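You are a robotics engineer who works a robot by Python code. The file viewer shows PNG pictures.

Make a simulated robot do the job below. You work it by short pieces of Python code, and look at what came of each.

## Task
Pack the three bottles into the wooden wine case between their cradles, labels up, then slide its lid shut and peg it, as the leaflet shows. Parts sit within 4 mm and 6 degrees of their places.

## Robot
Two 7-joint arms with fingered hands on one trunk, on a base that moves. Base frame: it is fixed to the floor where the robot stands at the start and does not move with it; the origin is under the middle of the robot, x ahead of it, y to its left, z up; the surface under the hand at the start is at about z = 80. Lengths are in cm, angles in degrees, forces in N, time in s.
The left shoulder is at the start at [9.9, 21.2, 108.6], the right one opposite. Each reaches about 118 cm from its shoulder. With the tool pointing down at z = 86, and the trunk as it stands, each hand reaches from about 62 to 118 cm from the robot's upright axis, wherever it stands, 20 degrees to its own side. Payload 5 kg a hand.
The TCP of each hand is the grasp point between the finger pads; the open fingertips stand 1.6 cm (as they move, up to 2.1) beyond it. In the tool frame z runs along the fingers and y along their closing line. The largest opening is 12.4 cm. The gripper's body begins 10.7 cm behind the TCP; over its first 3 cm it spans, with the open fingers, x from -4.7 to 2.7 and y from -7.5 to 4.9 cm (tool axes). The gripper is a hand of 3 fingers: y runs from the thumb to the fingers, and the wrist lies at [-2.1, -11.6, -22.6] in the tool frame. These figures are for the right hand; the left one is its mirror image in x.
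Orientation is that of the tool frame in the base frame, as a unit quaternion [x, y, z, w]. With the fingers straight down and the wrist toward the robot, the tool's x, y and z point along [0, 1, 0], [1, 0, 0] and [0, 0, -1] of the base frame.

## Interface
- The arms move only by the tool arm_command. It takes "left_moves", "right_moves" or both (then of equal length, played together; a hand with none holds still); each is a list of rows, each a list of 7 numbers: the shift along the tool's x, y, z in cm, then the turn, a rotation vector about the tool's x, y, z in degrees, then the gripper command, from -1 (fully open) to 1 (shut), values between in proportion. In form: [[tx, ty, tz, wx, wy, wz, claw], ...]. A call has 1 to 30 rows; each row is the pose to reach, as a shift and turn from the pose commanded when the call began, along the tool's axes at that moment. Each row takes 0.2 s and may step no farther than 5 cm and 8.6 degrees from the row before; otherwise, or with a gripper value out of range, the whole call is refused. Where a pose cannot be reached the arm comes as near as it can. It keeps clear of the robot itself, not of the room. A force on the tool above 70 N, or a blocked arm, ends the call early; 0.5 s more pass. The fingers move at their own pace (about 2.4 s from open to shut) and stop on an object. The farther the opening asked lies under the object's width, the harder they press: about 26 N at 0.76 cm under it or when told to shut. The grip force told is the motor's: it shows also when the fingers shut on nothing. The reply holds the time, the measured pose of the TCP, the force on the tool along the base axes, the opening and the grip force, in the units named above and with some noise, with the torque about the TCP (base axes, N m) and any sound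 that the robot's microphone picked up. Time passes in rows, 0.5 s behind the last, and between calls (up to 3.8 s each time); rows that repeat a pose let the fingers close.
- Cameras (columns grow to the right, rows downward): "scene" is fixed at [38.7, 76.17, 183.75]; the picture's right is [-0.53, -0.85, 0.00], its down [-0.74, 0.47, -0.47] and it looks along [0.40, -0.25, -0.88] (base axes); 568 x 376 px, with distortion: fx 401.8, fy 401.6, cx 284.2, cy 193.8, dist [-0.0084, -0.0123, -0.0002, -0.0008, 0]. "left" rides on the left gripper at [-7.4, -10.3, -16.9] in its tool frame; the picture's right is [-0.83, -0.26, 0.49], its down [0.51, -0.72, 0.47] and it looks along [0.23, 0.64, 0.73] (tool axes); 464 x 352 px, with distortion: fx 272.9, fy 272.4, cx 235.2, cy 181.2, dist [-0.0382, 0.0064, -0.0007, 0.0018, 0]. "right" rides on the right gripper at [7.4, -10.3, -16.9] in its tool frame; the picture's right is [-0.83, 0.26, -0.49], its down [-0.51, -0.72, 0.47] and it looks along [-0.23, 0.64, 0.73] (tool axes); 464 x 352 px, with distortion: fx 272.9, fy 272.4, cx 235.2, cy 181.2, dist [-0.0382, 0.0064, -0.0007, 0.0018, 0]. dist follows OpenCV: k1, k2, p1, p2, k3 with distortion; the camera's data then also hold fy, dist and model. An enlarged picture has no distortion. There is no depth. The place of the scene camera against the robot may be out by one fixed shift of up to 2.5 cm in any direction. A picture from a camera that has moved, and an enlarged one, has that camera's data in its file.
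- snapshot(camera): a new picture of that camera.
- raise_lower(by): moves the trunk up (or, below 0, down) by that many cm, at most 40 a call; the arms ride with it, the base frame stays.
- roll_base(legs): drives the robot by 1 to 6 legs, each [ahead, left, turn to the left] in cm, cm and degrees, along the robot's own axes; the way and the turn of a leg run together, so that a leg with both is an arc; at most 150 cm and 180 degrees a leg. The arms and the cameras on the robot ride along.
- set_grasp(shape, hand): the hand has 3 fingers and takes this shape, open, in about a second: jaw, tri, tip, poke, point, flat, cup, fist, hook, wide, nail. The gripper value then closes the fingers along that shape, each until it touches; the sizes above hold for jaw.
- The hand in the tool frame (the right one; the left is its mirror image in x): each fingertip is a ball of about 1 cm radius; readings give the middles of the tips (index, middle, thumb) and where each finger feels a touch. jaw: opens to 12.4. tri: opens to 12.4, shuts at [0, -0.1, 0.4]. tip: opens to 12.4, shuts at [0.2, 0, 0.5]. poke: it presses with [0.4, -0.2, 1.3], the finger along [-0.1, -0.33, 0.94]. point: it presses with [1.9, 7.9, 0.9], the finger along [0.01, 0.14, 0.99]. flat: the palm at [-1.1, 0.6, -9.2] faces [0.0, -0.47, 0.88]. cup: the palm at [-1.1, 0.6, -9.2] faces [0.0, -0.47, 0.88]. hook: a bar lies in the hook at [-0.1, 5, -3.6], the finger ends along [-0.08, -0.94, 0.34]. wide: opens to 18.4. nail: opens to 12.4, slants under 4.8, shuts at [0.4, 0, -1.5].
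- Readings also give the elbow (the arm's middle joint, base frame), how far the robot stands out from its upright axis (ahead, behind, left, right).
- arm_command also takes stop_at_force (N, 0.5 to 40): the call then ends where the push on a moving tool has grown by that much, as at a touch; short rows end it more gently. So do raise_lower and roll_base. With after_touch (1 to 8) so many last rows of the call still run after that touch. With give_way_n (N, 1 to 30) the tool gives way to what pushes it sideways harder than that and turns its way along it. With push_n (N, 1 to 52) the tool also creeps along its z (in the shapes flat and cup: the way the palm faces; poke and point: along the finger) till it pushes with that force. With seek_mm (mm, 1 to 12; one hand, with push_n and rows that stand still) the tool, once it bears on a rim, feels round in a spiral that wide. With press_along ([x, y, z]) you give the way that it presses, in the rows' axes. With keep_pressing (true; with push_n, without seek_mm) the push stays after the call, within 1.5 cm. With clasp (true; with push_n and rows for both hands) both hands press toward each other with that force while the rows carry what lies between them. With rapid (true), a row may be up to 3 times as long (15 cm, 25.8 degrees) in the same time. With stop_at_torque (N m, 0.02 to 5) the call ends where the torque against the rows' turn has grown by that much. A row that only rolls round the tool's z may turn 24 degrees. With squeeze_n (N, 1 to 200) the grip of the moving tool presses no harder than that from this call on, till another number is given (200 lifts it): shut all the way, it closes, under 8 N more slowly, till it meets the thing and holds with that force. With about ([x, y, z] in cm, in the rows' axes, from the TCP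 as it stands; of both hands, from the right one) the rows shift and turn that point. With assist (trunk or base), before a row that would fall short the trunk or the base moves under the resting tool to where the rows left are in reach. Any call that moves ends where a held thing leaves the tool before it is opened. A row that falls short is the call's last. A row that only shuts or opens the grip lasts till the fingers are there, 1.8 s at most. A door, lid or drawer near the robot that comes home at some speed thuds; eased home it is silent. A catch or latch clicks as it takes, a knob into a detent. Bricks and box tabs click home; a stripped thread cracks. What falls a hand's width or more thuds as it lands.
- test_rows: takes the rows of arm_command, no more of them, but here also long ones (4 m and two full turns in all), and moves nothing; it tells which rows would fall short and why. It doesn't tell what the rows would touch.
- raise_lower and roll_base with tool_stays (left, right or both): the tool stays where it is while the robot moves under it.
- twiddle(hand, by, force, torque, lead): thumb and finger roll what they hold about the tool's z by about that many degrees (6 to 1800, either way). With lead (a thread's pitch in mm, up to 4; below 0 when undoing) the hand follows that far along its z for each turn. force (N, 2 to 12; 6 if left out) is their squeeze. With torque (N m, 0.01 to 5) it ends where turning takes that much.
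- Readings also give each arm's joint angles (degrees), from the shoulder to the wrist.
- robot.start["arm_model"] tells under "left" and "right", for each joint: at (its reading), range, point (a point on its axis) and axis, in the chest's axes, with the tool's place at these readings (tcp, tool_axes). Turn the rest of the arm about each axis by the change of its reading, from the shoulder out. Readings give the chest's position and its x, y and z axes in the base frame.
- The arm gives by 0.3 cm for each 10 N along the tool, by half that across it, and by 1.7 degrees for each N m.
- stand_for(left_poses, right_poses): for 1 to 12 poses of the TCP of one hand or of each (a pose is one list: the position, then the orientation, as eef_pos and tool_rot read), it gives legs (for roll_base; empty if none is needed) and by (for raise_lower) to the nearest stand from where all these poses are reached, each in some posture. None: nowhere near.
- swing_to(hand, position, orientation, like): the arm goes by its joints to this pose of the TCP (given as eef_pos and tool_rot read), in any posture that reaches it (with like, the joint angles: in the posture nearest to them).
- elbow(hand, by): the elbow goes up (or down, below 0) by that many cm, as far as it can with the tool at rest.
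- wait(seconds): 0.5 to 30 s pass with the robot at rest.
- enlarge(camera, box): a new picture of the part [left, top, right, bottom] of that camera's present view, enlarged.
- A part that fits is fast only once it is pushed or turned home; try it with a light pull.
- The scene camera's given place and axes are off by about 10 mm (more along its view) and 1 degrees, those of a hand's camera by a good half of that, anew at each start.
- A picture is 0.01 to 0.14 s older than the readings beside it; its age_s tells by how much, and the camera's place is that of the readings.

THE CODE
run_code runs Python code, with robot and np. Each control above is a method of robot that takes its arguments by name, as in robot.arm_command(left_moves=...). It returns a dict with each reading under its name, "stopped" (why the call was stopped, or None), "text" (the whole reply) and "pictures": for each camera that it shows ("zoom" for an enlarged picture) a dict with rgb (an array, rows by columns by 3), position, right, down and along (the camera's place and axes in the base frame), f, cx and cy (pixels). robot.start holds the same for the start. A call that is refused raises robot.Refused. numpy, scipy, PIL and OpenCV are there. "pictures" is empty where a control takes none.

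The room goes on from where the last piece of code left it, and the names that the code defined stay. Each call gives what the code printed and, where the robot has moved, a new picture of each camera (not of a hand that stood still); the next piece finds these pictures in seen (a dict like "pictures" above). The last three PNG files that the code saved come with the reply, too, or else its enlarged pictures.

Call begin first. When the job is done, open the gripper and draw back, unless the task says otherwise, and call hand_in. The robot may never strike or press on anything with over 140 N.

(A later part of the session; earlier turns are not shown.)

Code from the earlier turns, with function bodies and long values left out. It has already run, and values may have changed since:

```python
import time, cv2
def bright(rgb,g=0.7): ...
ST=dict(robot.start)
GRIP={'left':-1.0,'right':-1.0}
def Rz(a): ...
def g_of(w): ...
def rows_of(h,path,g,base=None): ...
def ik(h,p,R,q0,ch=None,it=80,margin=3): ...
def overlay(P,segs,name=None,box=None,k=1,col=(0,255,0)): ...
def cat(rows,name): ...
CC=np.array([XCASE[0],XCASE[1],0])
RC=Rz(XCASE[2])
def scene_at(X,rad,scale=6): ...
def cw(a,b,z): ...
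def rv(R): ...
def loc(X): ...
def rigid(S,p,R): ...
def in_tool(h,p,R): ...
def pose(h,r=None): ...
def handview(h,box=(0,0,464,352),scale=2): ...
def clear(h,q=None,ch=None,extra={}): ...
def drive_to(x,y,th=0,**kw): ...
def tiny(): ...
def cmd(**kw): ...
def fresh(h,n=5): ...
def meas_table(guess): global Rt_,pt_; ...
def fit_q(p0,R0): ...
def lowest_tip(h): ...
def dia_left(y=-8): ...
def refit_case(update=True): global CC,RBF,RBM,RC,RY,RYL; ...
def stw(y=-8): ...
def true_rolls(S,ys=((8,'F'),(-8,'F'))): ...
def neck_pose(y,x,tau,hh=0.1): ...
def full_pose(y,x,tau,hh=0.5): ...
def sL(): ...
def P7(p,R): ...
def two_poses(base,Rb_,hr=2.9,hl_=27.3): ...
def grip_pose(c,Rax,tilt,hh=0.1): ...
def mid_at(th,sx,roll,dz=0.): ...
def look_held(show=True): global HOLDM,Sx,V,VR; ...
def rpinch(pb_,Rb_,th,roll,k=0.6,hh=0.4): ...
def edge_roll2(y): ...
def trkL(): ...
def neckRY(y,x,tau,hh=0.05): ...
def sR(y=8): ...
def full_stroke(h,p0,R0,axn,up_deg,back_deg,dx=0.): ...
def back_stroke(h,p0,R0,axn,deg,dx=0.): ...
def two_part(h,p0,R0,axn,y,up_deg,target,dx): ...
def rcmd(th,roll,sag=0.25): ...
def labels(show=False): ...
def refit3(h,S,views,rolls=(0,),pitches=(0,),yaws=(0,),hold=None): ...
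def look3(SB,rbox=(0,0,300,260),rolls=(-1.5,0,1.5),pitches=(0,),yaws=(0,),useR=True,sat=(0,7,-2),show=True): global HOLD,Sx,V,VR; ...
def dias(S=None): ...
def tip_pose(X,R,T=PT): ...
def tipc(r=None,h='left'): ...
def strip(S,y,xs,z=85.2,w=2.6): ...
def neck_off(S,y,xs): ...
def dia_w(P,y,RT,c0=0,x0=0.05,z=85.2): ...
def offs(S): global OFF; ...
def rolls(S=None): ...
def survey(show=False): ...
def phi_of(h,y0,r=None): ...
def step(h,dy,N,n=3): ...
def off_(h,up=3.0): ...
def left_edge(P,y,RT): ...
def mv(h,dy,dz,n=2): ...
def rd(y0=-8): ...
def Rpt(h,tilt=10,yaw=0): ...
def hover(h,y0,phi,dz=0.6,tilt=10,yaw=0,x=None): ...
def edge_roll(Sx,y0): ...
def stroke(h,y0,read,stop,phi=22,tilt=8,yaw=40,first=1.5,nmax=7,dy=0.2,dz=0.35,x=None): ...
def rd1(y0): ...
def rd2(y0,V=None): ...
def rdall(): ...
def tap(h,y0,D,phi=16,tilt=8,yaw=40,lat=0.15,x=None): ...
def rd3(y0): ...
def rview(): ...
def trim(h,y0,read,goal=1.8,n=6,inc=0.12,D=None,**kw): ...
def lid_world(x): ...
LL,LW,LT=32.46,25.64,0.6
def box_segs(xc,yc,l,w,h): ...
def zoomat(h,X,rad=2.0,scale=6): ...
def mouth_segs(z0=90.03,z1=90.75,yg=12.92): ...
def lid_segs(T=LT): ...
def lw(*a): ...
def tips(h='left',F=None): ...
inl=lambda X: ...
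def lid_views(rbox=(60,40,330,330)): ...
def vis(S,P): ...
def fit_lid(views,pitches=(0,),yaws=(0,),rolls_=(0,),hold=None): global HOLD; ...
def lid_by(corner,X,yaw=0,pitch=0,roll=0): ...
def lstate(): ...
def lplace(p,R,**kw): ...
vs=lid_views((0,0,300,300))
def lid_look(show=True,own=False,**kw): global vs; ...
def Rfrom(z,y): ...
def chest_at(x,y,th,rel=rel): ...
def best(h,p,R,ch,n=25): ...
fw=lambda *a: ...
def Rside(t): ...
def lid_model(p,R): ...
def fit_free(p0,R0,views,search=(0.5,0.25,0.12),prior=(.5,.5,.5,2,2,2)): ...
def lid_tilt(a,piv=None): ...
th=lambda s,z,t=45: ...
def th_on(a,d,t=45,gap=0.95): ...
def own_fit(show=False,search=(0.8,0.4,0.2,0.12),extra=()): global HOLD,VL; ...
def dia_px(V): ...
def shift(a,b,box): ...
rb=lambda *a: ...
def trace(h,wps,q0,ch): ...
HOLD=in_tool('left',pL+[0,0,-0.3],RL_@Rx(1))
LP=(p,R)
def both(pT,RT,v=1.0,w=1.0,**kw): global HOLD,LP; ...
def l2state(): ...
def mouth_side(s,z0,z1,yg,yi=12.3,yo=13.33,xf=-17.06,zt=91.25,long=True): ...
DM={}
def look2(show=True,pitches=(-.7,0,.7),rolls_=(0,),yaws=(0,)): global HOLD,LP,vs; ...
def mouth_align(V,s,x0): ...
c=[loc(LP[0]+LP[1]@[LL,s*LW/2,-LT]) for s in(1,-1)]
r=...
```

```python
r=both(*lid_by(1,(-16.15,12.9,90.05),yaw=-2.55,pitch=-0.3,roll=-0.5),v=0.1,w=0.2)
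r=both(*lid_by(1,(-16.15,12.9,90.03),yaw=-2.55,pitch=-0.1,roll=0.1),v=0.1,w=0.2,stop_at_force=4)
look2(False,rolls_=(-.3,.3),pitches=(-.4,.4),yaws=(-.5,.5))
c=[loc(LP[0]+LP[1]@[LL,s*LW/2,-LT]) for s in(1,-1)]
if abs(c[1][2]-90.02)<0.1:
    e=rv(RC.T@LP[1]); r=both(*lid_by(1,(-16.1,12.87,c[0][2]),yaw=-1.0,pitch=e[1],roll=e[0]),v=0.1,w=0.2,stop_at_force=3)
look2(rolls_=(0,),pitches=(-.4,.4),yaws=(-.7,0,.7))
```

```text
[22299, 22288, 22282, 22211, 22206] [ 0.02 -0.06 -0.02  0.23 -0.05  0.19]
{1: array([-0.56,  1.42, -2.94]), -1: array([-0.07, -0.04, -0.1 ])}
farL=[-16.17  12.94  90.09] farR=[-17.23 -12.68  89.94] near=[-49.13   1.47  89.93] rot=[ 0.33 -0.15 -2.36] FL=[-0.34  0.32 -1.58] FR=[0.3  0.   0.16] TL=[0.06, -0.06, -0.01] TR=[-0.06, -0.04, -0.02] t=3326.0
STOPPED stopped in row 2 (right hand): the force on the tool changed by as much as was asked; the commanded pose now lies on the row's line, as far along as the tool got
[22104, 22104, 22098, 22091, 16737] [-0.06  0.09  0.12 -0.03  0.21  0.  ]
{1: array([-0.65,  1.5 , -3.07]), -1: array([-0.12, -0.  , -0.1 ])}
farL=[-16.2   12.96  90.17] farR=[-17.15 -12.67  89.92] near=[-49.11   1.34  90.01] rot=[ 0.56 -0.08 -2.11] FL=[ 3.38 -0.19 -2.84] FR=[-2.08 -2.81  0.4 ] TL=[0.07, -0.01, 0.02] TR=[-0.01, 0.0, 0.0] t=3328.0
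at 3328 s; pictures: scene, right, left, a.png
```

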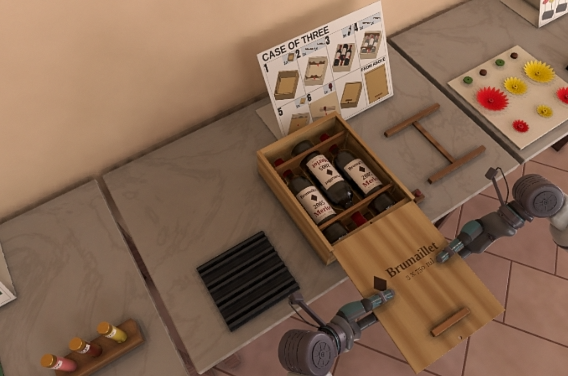

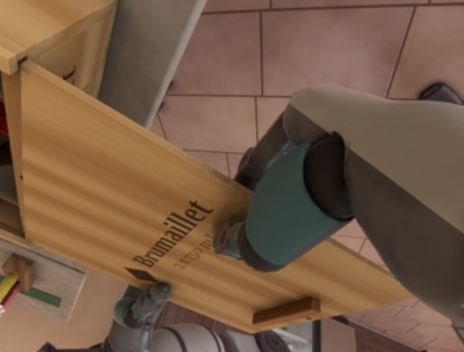

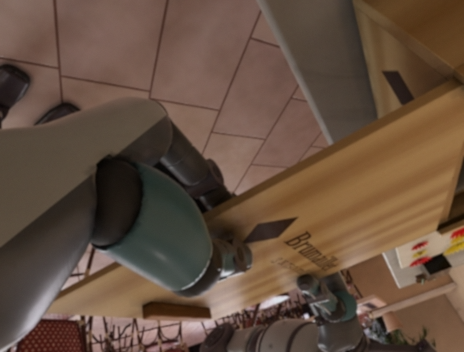

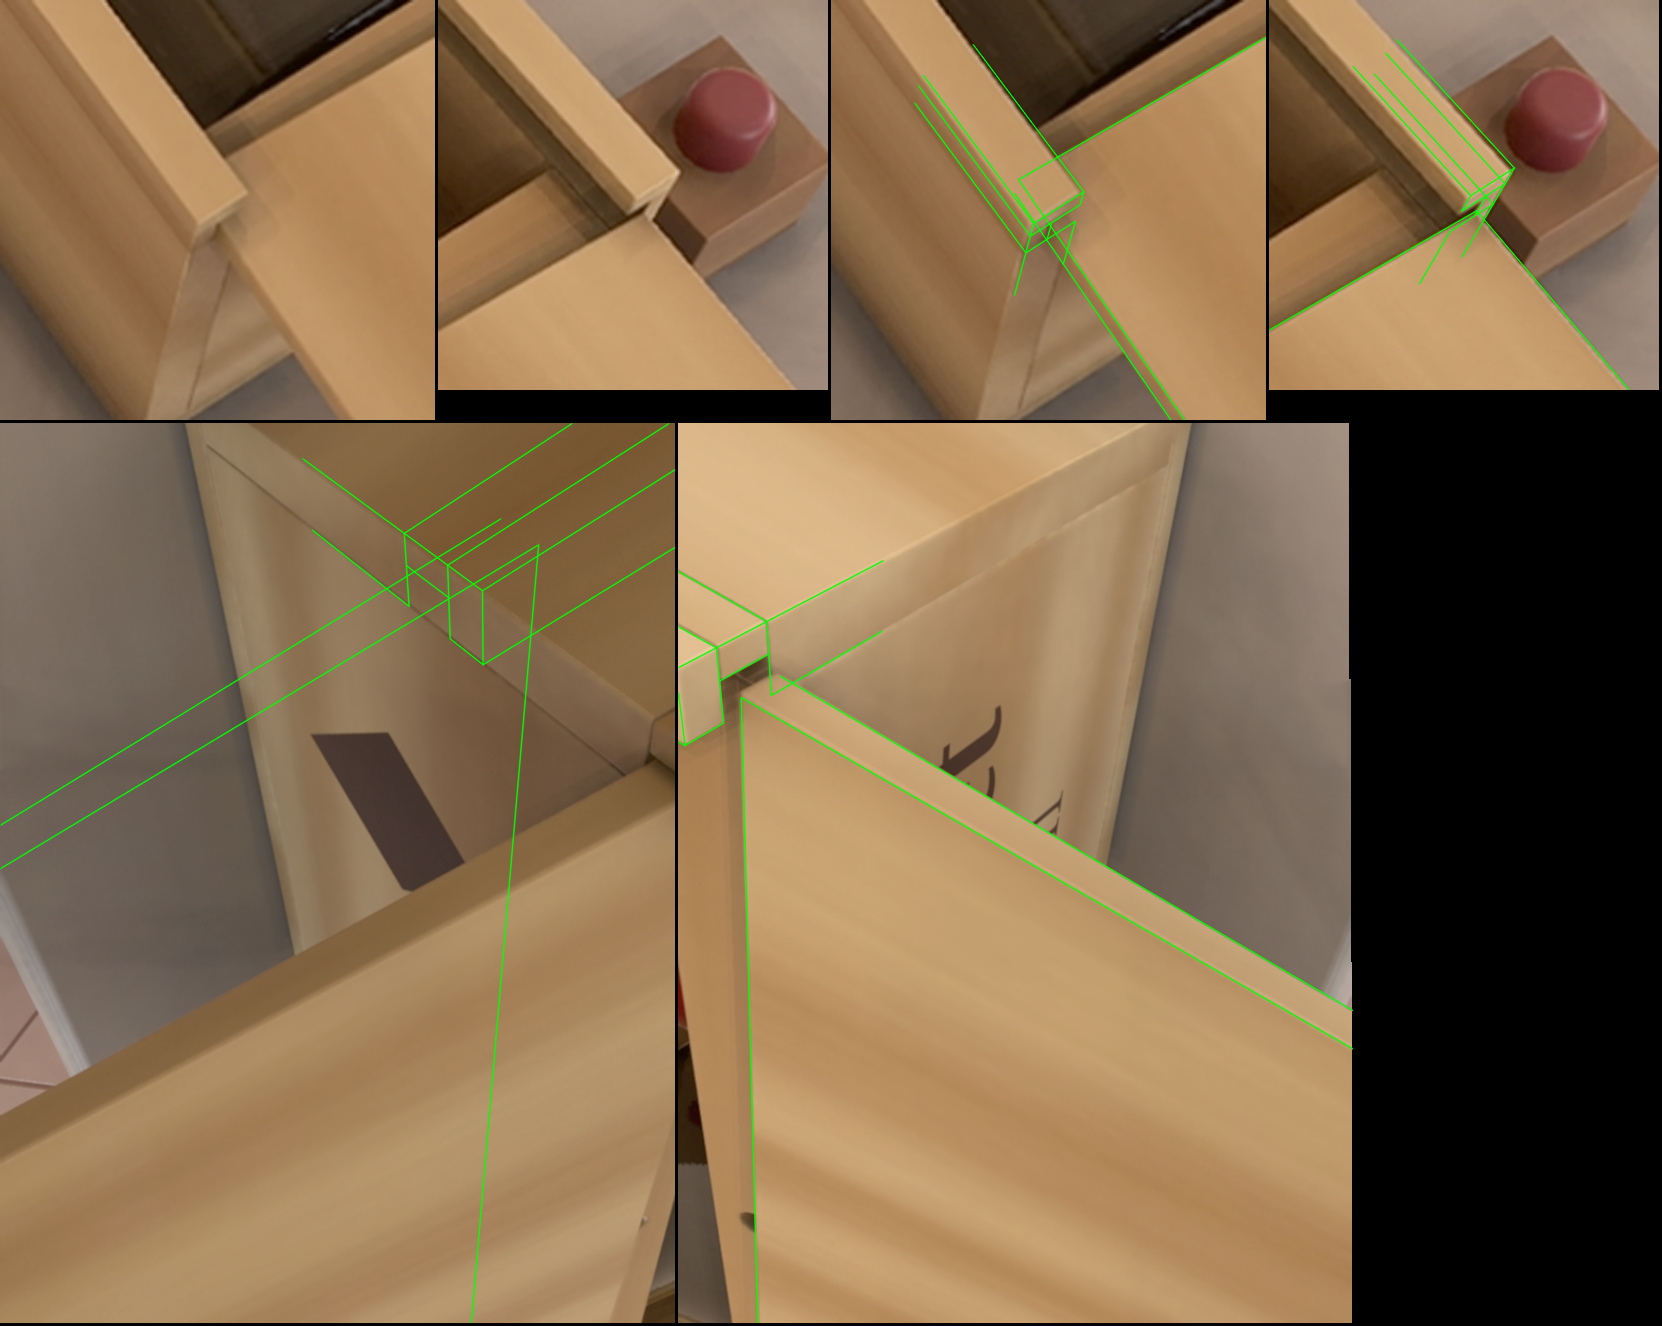

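```python
def look2(show=True,pitches=(-.4,.4),rolls_=(0,),yaws=(-.6,0,.6),useR=True):
    global LP,HOLD,vs
    fresh('left',1); fresh('right',1); HOLD=in_tool('left',*LP); vs=[scene_at(LP[0]+LP[1]@[18,0,0],24,6)]; M=rigid(mouth_segs(),CC,RC)
    if useR:
        V=handview('right',(0,0,200,220),4); x,M_=mouth_align(V,-1,DM[-1]); print('dm',x)
        if np.linalg.norm(x)<0.6: DM[-1]=x
        V['position']=V['position']-RC@DM[-1]; vs.append(V)
    LP=fit_lid(vs,pitches=pitches,rolls_=rolls_,yaws=yaws); print(l2state())
    if show:
        Z=[scene_at(cw(-17,s*12.7,90.4),3.5,6) for s in(1,-1)]
        cat([[cv2.resize(bright(z['rgb']),None,fx=2.5,fy=2.5,interpolation=cv2.INTER_CUBIC) for z in Z]+[overlay(z,vis(lid_model(*LP),z)+M) for z in vs[1:]]],'a.png')
    else: tiny()
r=both(*lid_by(0,(-15.7,0.0,90.04),yaw=-1.7,pitch=-0.05,roll=0.45),v=0.12,w=0.2,stop_at_force=6)
look2()
```

```text
dm [-0.14 -0.07 -0.17]
[22945, 22944, 22940, 22934, 20377] [ 0.22 -0.29  0.07 -0.08  0.17  0.87]
farL=[-15.29  12.97  90.11] farR=[-15.66 -12.66  89.94] near=[-47.94   0.62  90.1 ] rot=[ 0.37  0.12 -0.83] FL=[ 1.7  -0.42 -1.3 ] FR=[-2.36 -1.59 -0.34] TL=[0.04, -0.03, 0.05] TR=[-0.05, 0.07, 0.05] t=3331.4
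at 3331 s; pictures: scene, right, left, a.png
```

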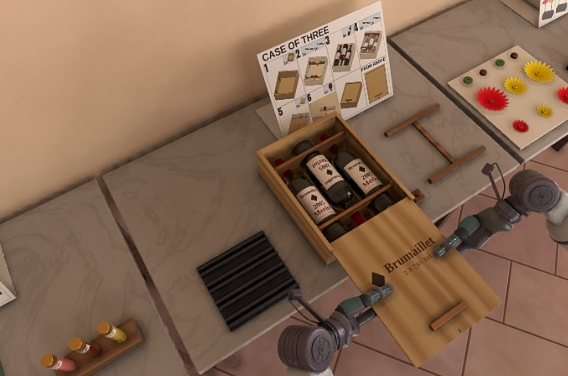

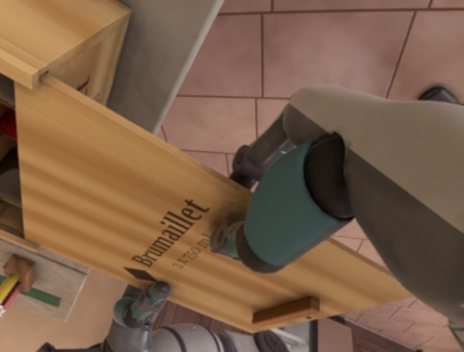

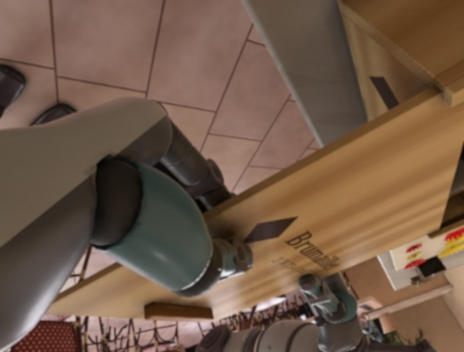

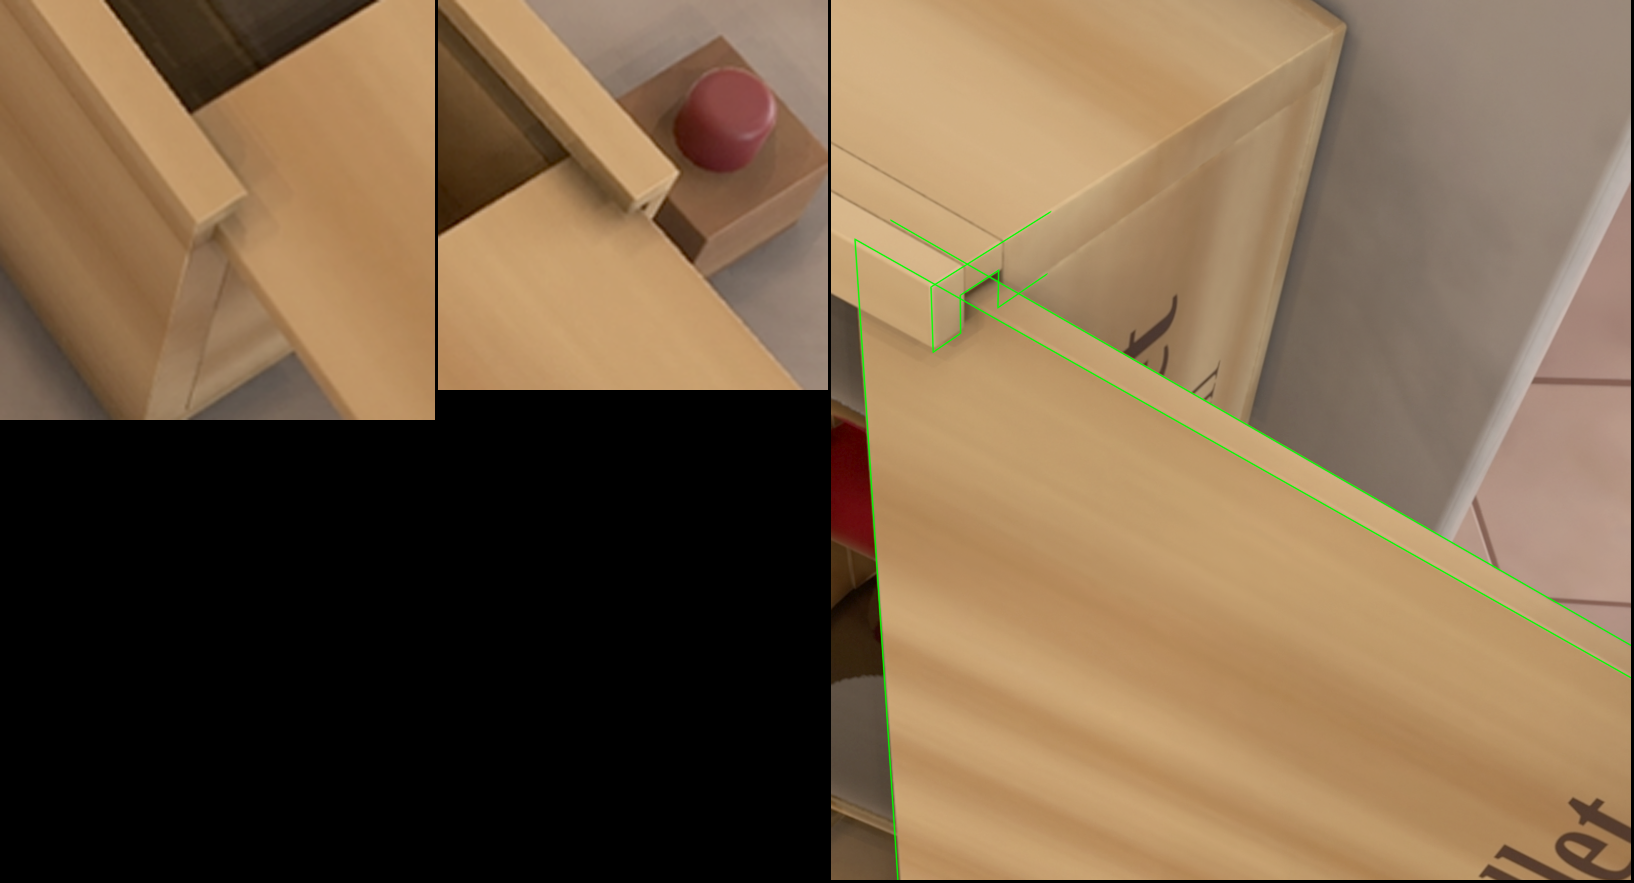

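```python
import inspect
look2()
print(loc(pose('left')[0]),loc(pose('right')[0]))
r=both(*lid_by(0,(-13.8,0.08,90.03),yaw=-0.45,pitch=0.1,roll=0.2),v=0.4,w=0.2,stop_at_force=6)
look2()
```

```text
dm [-0.13 -0.08 -0.18]
[22987, 22976, 22969, 22969, 22957] [-0.    0.03 -0.04  0.05 -0.05 -0.06]
farL=[-15.28  12.97  90.1 ] farR=[-15.68 -12.67  89.92] near=[-47.94   0.65  90.05] rot=[ 0.41  0.07 -0.89] FL=[ 2.59 -0.91 -1.94] FR=[-3.23 -2.17  0.14] TL=[0.04, -0.03, 0.02] TR=[0.02, 0.05, 0.08] t=3332.5
[-31.74   8.23  89.75] [-31.76  -8.02  89.82]
dm [-0.09 -0.04 -0.09]
[21796, 21791, 21789, 21784, 17711] [-0.15  0.27  0.06 -0.13  0.27 -0.47]
farL=[-13.75  12.93  89.97] farR=[-14.16 -12.7   89.93] near=[-46.41   0.63  90.16] rot=[ 0.08  0.37 -0.92] FL=[-0.43 -0.49 -0.71] FR=[ 0.36  0.74 -0.25] TL=[0.04, -0.04, -0.01] TR=[-0.03, -0.07, 0.02] t=3335.4
at 3335 s; pictures: scene, right, left, a.png
```

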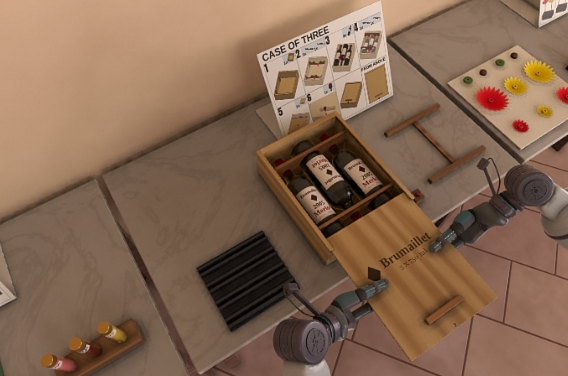

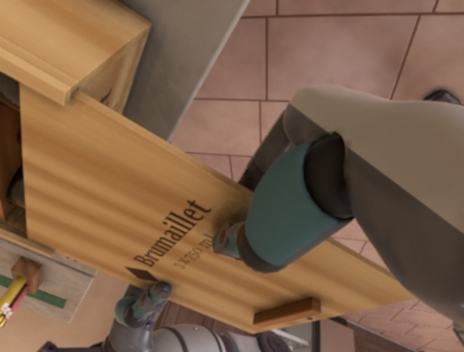

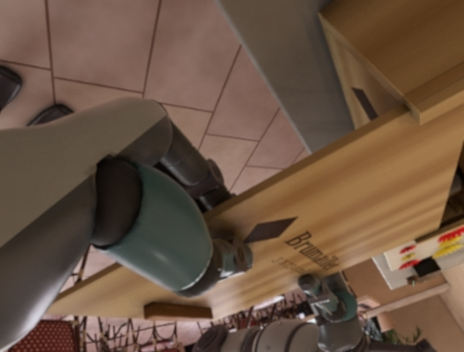

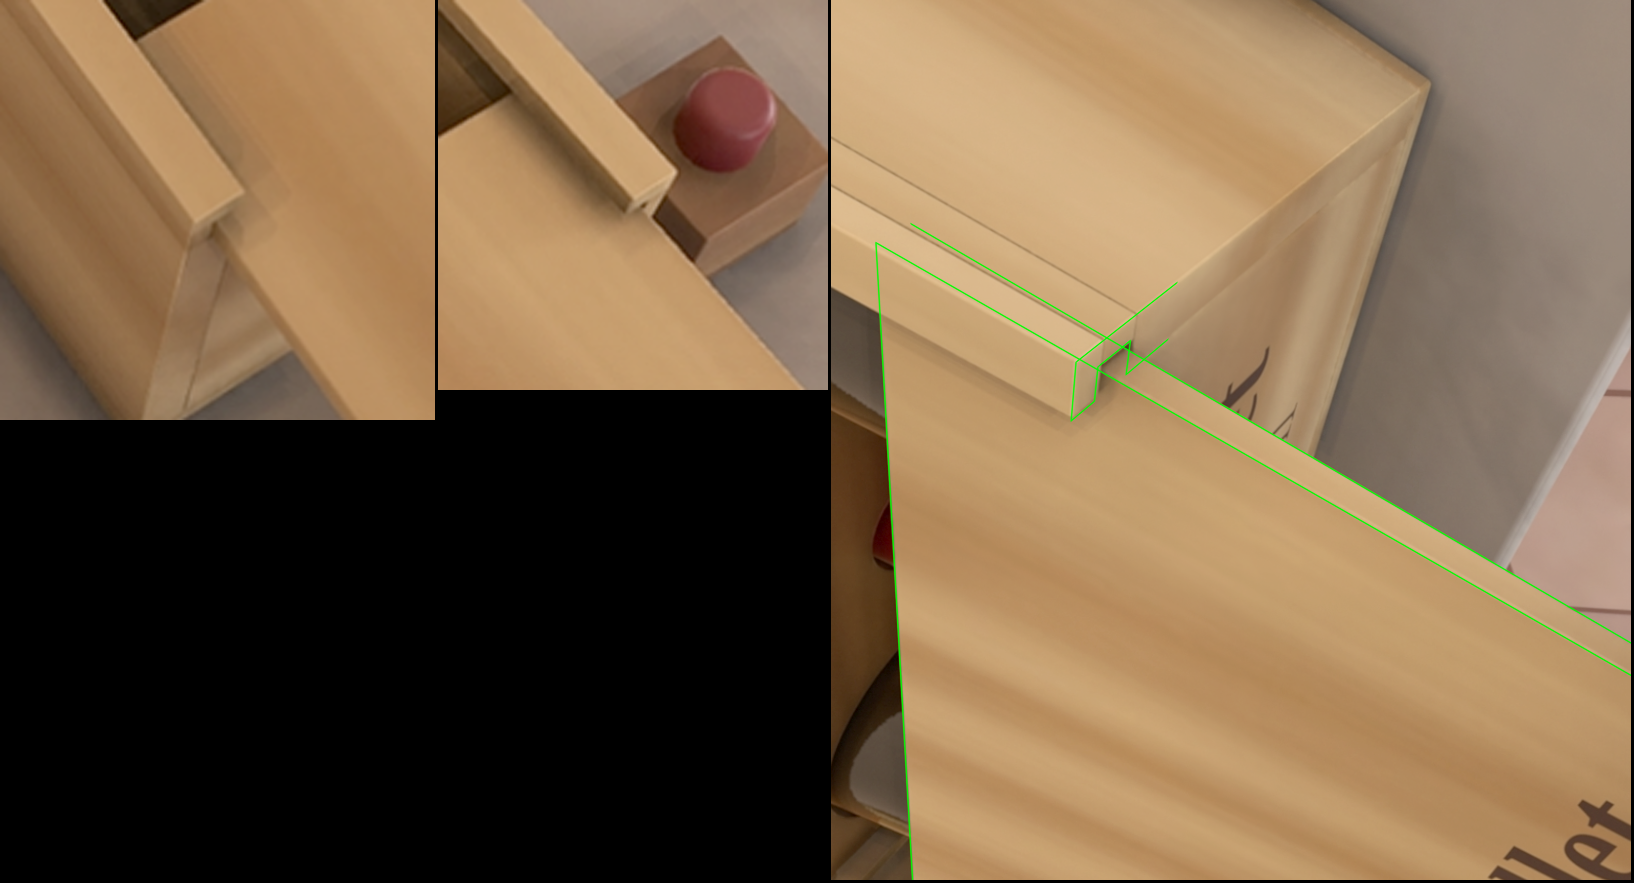

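```python
r=both(*lid_by(0,(-10.5,0.05,89.99),yaw=-0.3,pitch=0.1,roll=0.1),v=0.4,w=0.2,stop_at_force=6)
look2()
```

```text
dm [-0.04 -0.08 -0.09]
[20482, 20077, 19123, 19102, 19037] [ 0.01  0.1  -0.3  -0.25 -0.71 -0.24]
farL=[-10.36  12.85  90.02] farR=[-10.6  -12.79  90.09] near=[-42.94   0.33  89.71] rot=[-0.16 -0.6  -0.54] FL=[-1.62  0.9   0.14] FR=[2.62 1.57 0.38] TL=[0.05, -0.07, -0.02] TR=[-0.05, 0.06, 0.0] t=3338.8
at 3339 s; pictures: scene, right, left, a.png
```

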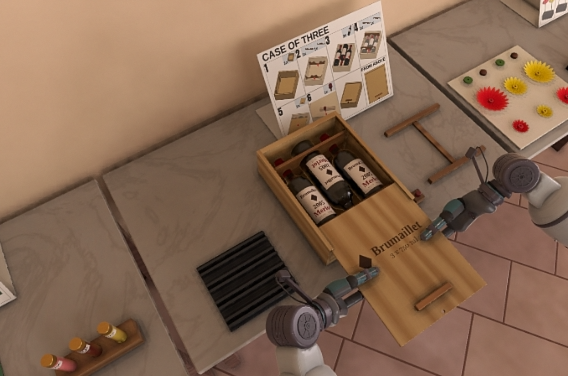

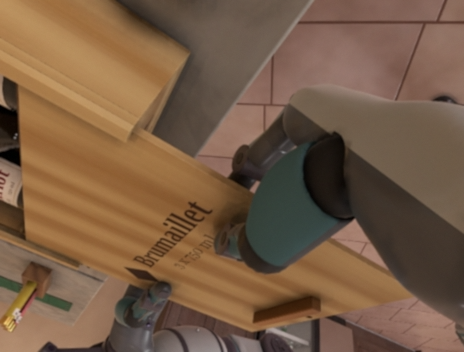

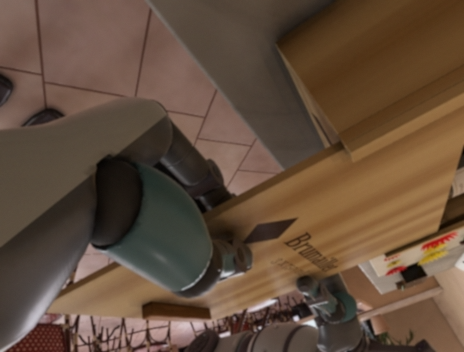

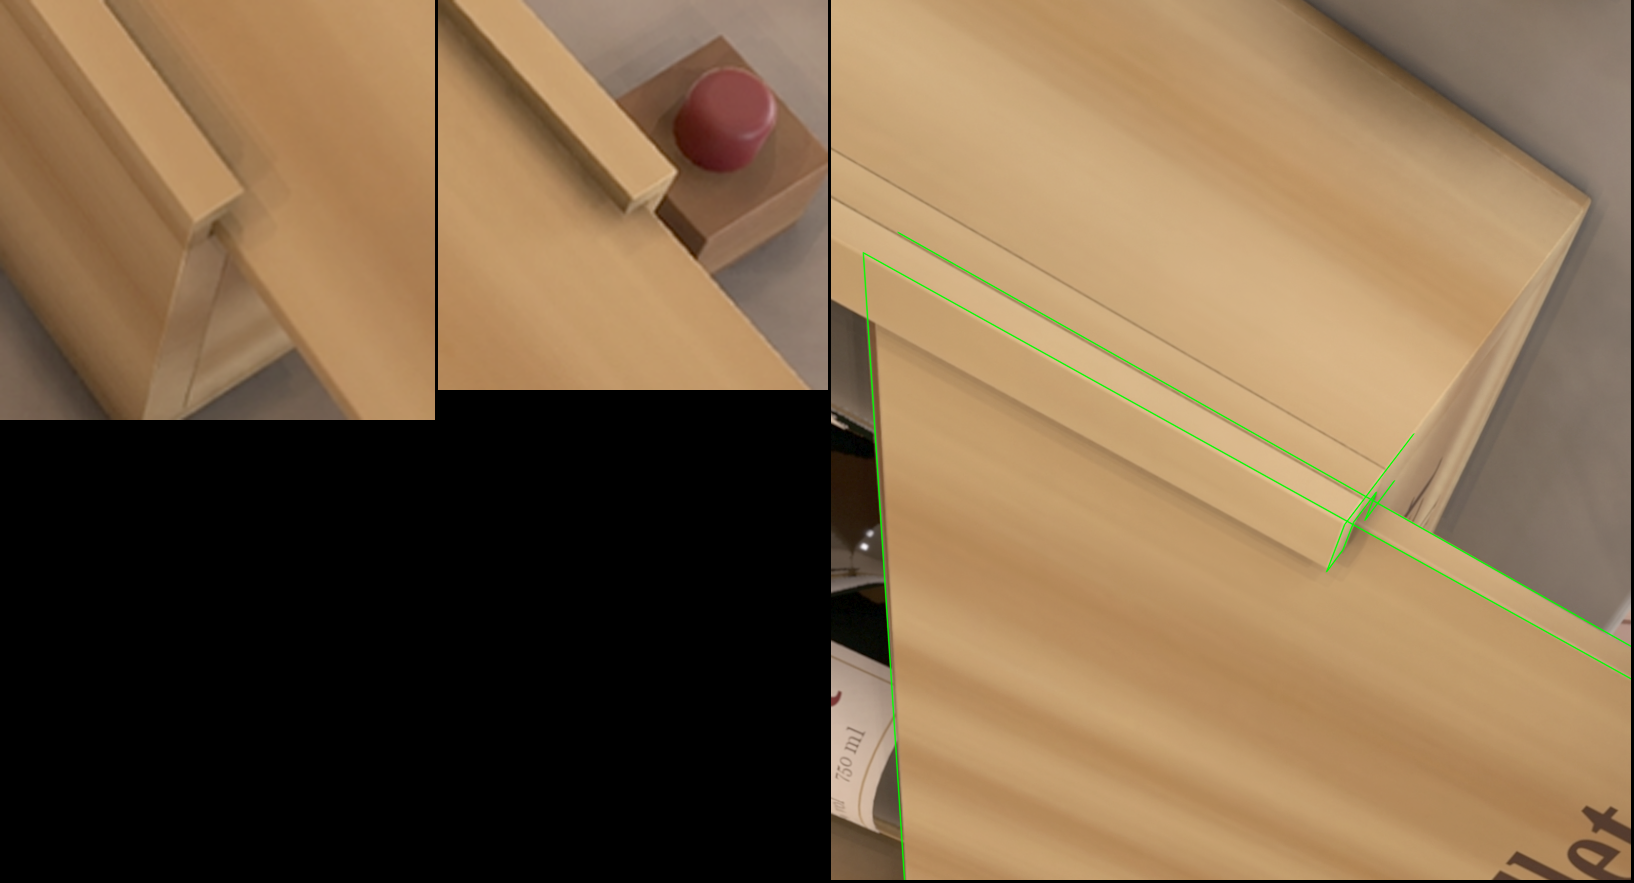

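```python
p,R=LP
r=both(p+RC@[3.0,0.05,0.0],Rz(-0.1)@R,v=0.4,w=0.2,stop_at_force=6)
look2()
print(loc(pose('left')[0]),loc(pose('right')[0]))
print(rolls())
```

```text
dm [-0.13 -0.02 -0.01]
[19756, 19721, 19672, 19359, 17211] [-0.06  0.16  0.39  0.68  0.68 -0.15]
farL=[-7.37 12.93 90.22] farR=[ -7.72 -12.71  89.98] near=[-40.01   0.55  90.14] rot=[ 0.53  0.06 -0.79] FL=[-3.05  0.76 -1.3 ] FR=[1.32 1.86 0.24] TL=[0.08, -0.03, -0.01] TR=[-0.05, 0.03, 0.02] t=3342.0
[-23.8    8.08  89.72] [-23.55  -8.18  90.08]
[(8.1, -0.14, 7441), (8.5, -0.04, 7428), (7.8, 0.0, 7424)]
at 3342 s; pictures: scene, right, left, a.png
```

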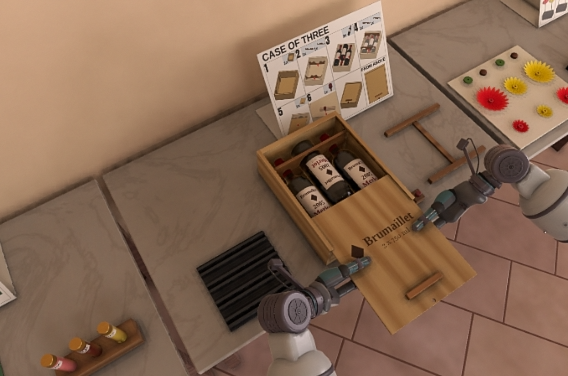

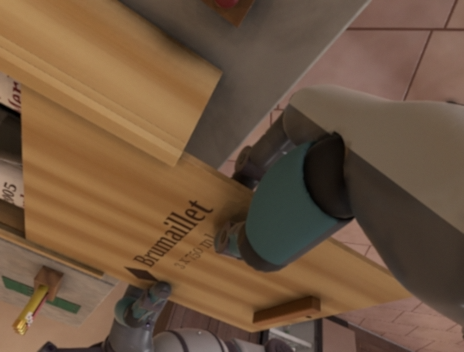

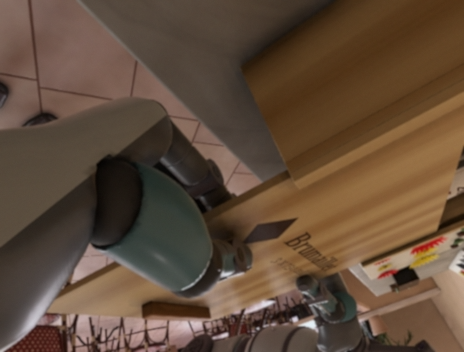

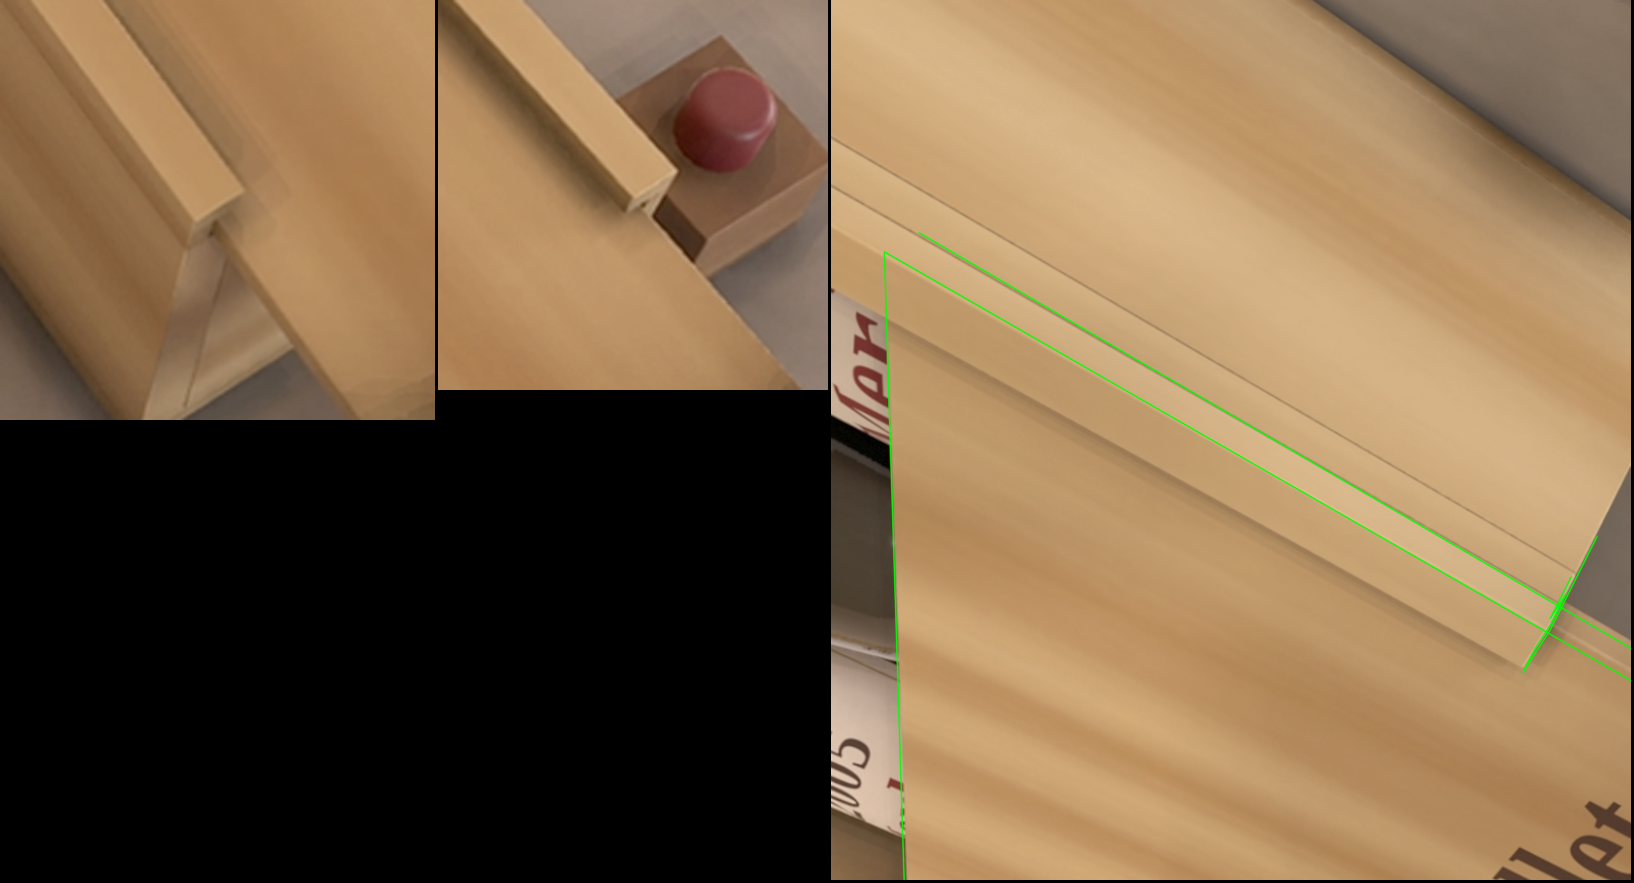

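```python
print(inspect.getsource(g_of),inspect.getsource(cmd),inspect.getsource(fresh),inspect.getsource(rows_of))
g=float(g_of(2.6)); print(g)
r=cmd(left_moves=[[0,0,0,0,0,0,g]]*5,right_moves=[[0,0,0,0,0,0,g]]*5)
print(r['text'])
print(GRIP)
Z=[scene_at(cw(-17,s*12.7,90.4),3.5,6) for s in(1,-1)]
cat([[cv2.resize(bright(z['rgb']),None,fx=2.5,fy=2.5,interpolation=cv2.INTER_CUBIC) for z in Z]],'a.png')
```

```text
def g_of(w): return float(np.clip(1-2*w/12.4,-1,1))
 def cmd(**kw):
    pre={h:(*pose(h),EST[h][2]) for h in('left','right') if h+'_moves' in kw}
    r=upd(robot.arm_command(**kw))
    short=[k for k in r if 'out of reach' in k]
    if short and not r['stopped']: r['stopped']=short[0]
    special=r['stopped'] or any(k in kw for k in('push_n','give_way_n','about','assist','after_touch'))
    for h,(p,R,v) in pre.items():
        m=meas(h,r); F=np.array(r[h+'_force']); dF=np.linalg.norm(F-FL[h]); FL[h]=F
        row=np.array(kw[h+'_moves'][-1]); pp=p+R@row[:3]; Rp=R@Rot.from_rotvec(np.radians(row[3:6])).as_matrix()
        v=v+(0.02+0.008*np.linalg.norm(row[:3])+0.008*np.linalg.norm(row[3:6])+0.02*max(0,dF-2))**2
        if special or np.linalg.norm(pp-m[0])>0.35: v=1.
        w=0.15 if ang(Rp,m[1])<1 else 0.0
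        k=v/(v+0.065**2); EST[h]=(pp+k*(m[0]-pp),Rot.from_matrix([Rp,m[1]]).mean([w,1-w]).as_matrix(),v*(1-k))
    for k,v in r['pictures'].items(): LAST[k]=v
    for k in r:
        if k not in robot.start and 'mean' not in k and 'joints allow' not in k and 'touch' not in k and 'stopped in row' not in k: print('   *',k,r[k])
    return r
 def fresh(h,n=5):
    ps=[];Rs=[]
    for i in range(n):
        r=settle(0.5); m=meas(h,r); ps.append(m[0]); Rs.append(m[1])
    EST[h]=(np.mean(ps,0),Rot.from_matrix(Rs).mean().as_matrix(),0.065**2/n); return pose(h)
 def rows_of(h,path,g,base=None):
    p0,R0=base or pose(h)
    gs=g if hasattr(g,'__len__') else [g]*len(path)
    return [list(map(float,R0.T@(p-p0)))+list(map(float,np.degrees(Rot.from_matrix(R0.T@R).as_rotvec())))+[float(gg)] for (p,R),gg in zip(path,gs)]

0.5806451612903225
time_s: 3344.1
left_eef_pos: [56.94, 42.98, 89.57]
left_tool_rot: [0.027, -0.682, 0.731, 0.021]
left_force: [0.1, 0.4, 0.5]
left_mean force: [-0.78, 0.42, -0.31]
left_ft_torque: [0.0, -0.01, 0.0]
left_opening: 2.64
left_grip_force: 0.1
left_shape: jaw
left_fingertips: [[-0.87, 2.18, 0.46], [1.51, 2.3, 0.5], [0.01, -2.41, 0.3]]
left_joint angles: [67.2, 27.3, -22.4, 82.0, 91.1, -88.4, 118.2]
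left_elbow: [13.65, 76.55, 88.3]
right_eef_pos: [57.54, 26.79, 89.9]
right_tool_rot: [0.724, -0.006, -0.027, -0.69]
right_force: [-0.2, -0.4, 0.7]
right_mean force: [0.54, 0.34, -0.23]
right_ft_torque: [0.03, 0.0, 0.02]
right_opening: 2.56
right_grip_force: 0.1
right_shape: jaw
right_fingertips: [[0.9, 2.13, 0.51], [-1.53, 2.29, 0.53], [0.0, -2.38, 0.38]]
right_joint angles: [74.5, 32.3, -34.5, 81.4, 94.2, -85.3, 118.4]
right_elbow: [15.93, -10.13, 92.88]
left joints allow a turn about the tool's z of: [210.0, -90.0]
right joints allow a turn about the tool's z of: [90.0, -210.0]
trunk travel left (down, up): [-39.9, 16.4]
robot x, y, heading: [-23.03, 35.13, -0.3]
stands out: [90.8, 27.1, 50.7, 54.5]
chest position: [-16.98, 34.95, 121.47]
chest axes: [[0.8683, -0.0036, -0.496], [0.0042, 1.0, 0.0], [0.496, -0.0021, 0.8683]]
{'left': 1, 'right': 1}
at 3344 s; pictures: scene, right, left, a.png
```

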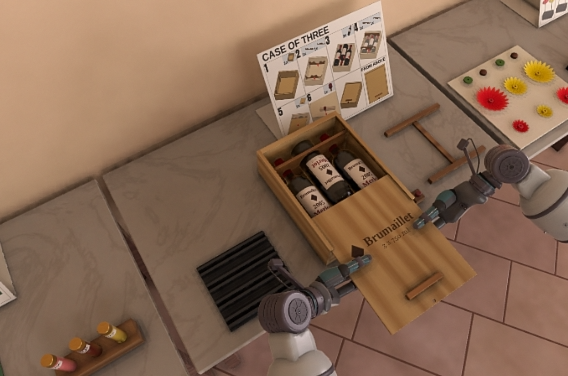

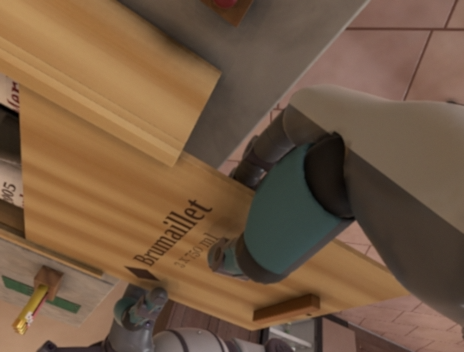

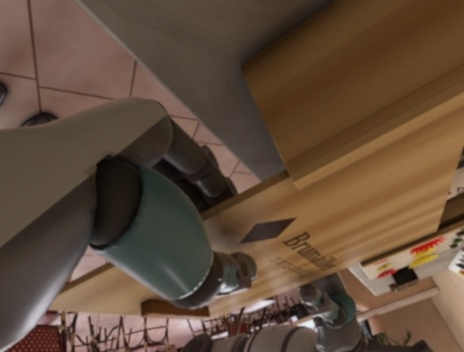

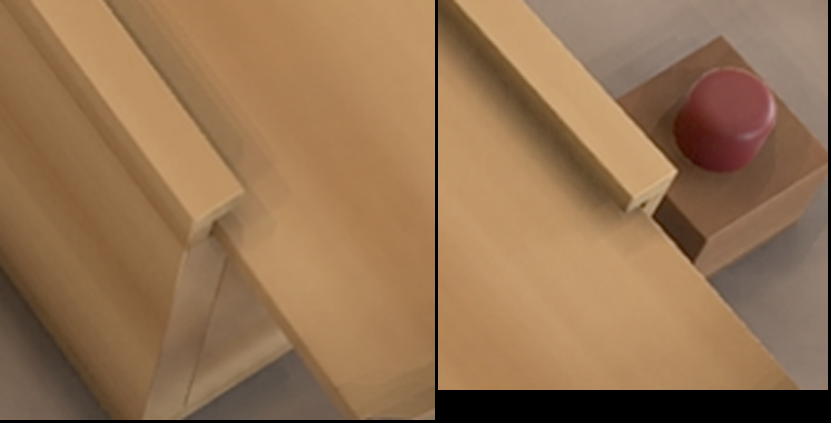

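```python
GRIP['left']=GRIP['right']=g
def two(dL,dR,n,**kw):
    m={}
    for h,d in(('left',dL),('right',dR)):
        p,R=pose(h); m[h+'_moves']=rows_of(h,[(p+np.array(d)*u,R) for u in np.linspace(0,1,n+1)[1:]],GRIP[h])
    t=robot.test_rows(**m); print(t['text'][:300] if isinstance(t,dict) else t)
    return m
m=two(RC@[-3,11,0],RC@[-3,-11,0],8)
```

```text
every row is in reach
left fingertips at the last pose, as now bent (base frame): [[54.5, 53.4, 87.3], [52.2, 53.4, 87.4], [53.9, 53.9, 92.0]]
right fingertips at the last pose, as now bent (base frame): [[55.5, 16.1, 87.7], [53.1, 16.0, 87.8], [54.8, 16.2, 92.4]]
at 3344 s; pictures: scene
```

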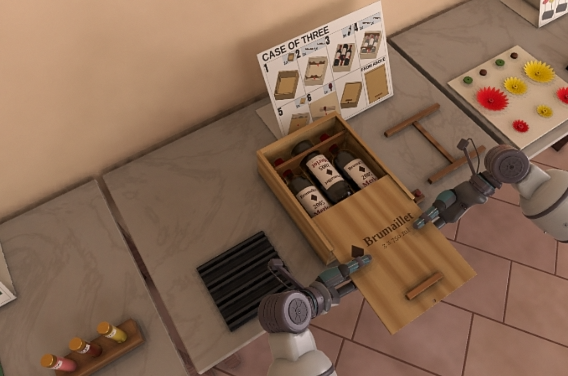

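```python
r=cmd(**m,stop_at_force=5); print(r['stopped'],pose('left')[0],pose('right')[0])
if not r['stopped']:
    m=two([0,0,18],[0,0,18],7); r=cmd(**m); print(r['stopped'])
print(ST['left_joint angles'],ST['right_joint angles'])
S=survey(True)
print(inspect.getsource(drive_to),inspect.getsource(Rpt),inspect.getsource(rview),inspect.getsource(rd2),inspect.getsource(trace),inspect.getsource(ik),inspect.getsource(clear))
```

```text
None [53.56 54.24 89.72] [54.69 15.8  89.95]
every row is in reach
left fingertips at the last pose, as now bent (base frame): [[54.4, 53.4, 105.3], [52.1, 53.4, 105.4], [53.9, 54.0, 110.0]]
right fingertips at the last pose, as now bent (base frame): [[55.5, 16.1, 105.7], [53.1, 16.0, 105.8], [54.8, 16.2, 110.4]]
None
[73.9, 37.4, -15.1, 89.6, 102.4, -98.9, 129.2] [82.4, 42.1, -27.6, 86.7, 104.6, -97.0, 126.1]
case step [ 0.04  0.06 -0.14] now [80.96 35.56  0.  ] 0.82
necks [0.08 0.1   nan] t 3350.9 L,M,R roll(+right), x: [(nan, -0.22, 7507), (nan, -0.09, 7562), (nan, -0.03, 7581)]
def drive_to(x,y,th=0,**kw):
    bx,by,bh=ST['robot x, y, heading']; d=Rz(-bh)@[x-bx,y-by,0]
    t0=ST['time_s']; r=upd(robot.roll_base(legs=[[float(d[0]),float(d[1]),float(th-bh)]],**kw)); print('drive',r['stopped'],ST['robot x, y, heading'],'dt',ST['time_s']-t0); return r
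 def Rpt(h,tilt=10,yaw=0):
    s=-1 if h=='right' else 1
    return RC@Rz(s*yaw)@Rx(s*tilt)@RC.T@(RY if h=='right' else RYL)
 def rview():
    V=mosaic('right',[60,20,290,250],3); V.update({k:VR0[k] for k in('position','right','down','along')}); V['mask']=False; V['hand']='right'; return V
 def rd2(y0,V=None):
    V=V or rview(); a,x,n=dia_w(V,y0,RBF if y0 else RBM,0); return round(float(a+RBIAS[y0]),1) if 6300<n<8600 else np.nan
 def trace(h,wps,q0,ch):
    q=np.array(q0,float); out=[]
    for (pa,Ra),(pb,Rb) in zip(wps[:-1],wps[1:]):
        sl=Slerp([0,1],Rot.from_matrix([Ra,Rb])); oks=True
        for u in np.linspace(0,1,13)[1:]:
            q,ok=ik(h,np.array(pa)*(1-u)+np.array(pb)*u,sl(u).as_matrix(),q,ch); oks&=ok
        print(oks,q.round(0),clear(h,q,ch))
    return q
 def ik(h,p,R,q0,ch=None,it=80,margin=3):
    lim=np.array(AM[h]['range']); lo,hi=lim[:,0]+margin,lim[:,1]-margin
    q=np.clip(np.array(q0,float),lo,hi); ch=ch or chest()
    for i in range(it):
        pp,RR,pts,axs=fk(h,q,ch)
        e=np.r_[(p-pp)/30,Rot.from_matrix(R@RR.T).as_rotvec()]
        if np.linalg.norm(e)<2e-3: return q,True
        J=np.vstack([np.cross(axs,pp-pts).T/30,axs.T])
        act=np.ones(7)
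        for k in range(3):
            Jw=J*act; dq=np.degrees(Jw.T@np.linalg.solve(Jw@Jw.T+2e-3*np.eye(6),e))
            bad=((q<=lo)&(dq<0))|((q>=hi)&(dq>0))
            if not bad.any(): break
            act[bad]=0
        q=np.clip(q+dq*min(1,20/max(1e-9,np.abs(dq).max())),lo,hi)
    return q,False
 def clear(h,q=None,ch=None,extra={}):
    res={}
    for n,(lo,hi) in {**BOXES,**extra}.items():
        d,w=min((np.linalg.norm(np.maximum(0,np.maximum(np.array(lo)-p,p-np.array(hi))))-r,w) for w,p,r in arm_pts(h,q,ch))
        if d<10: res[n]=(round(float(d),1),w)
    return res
at 3351 s; pictures: scene, right, left, a.png
```

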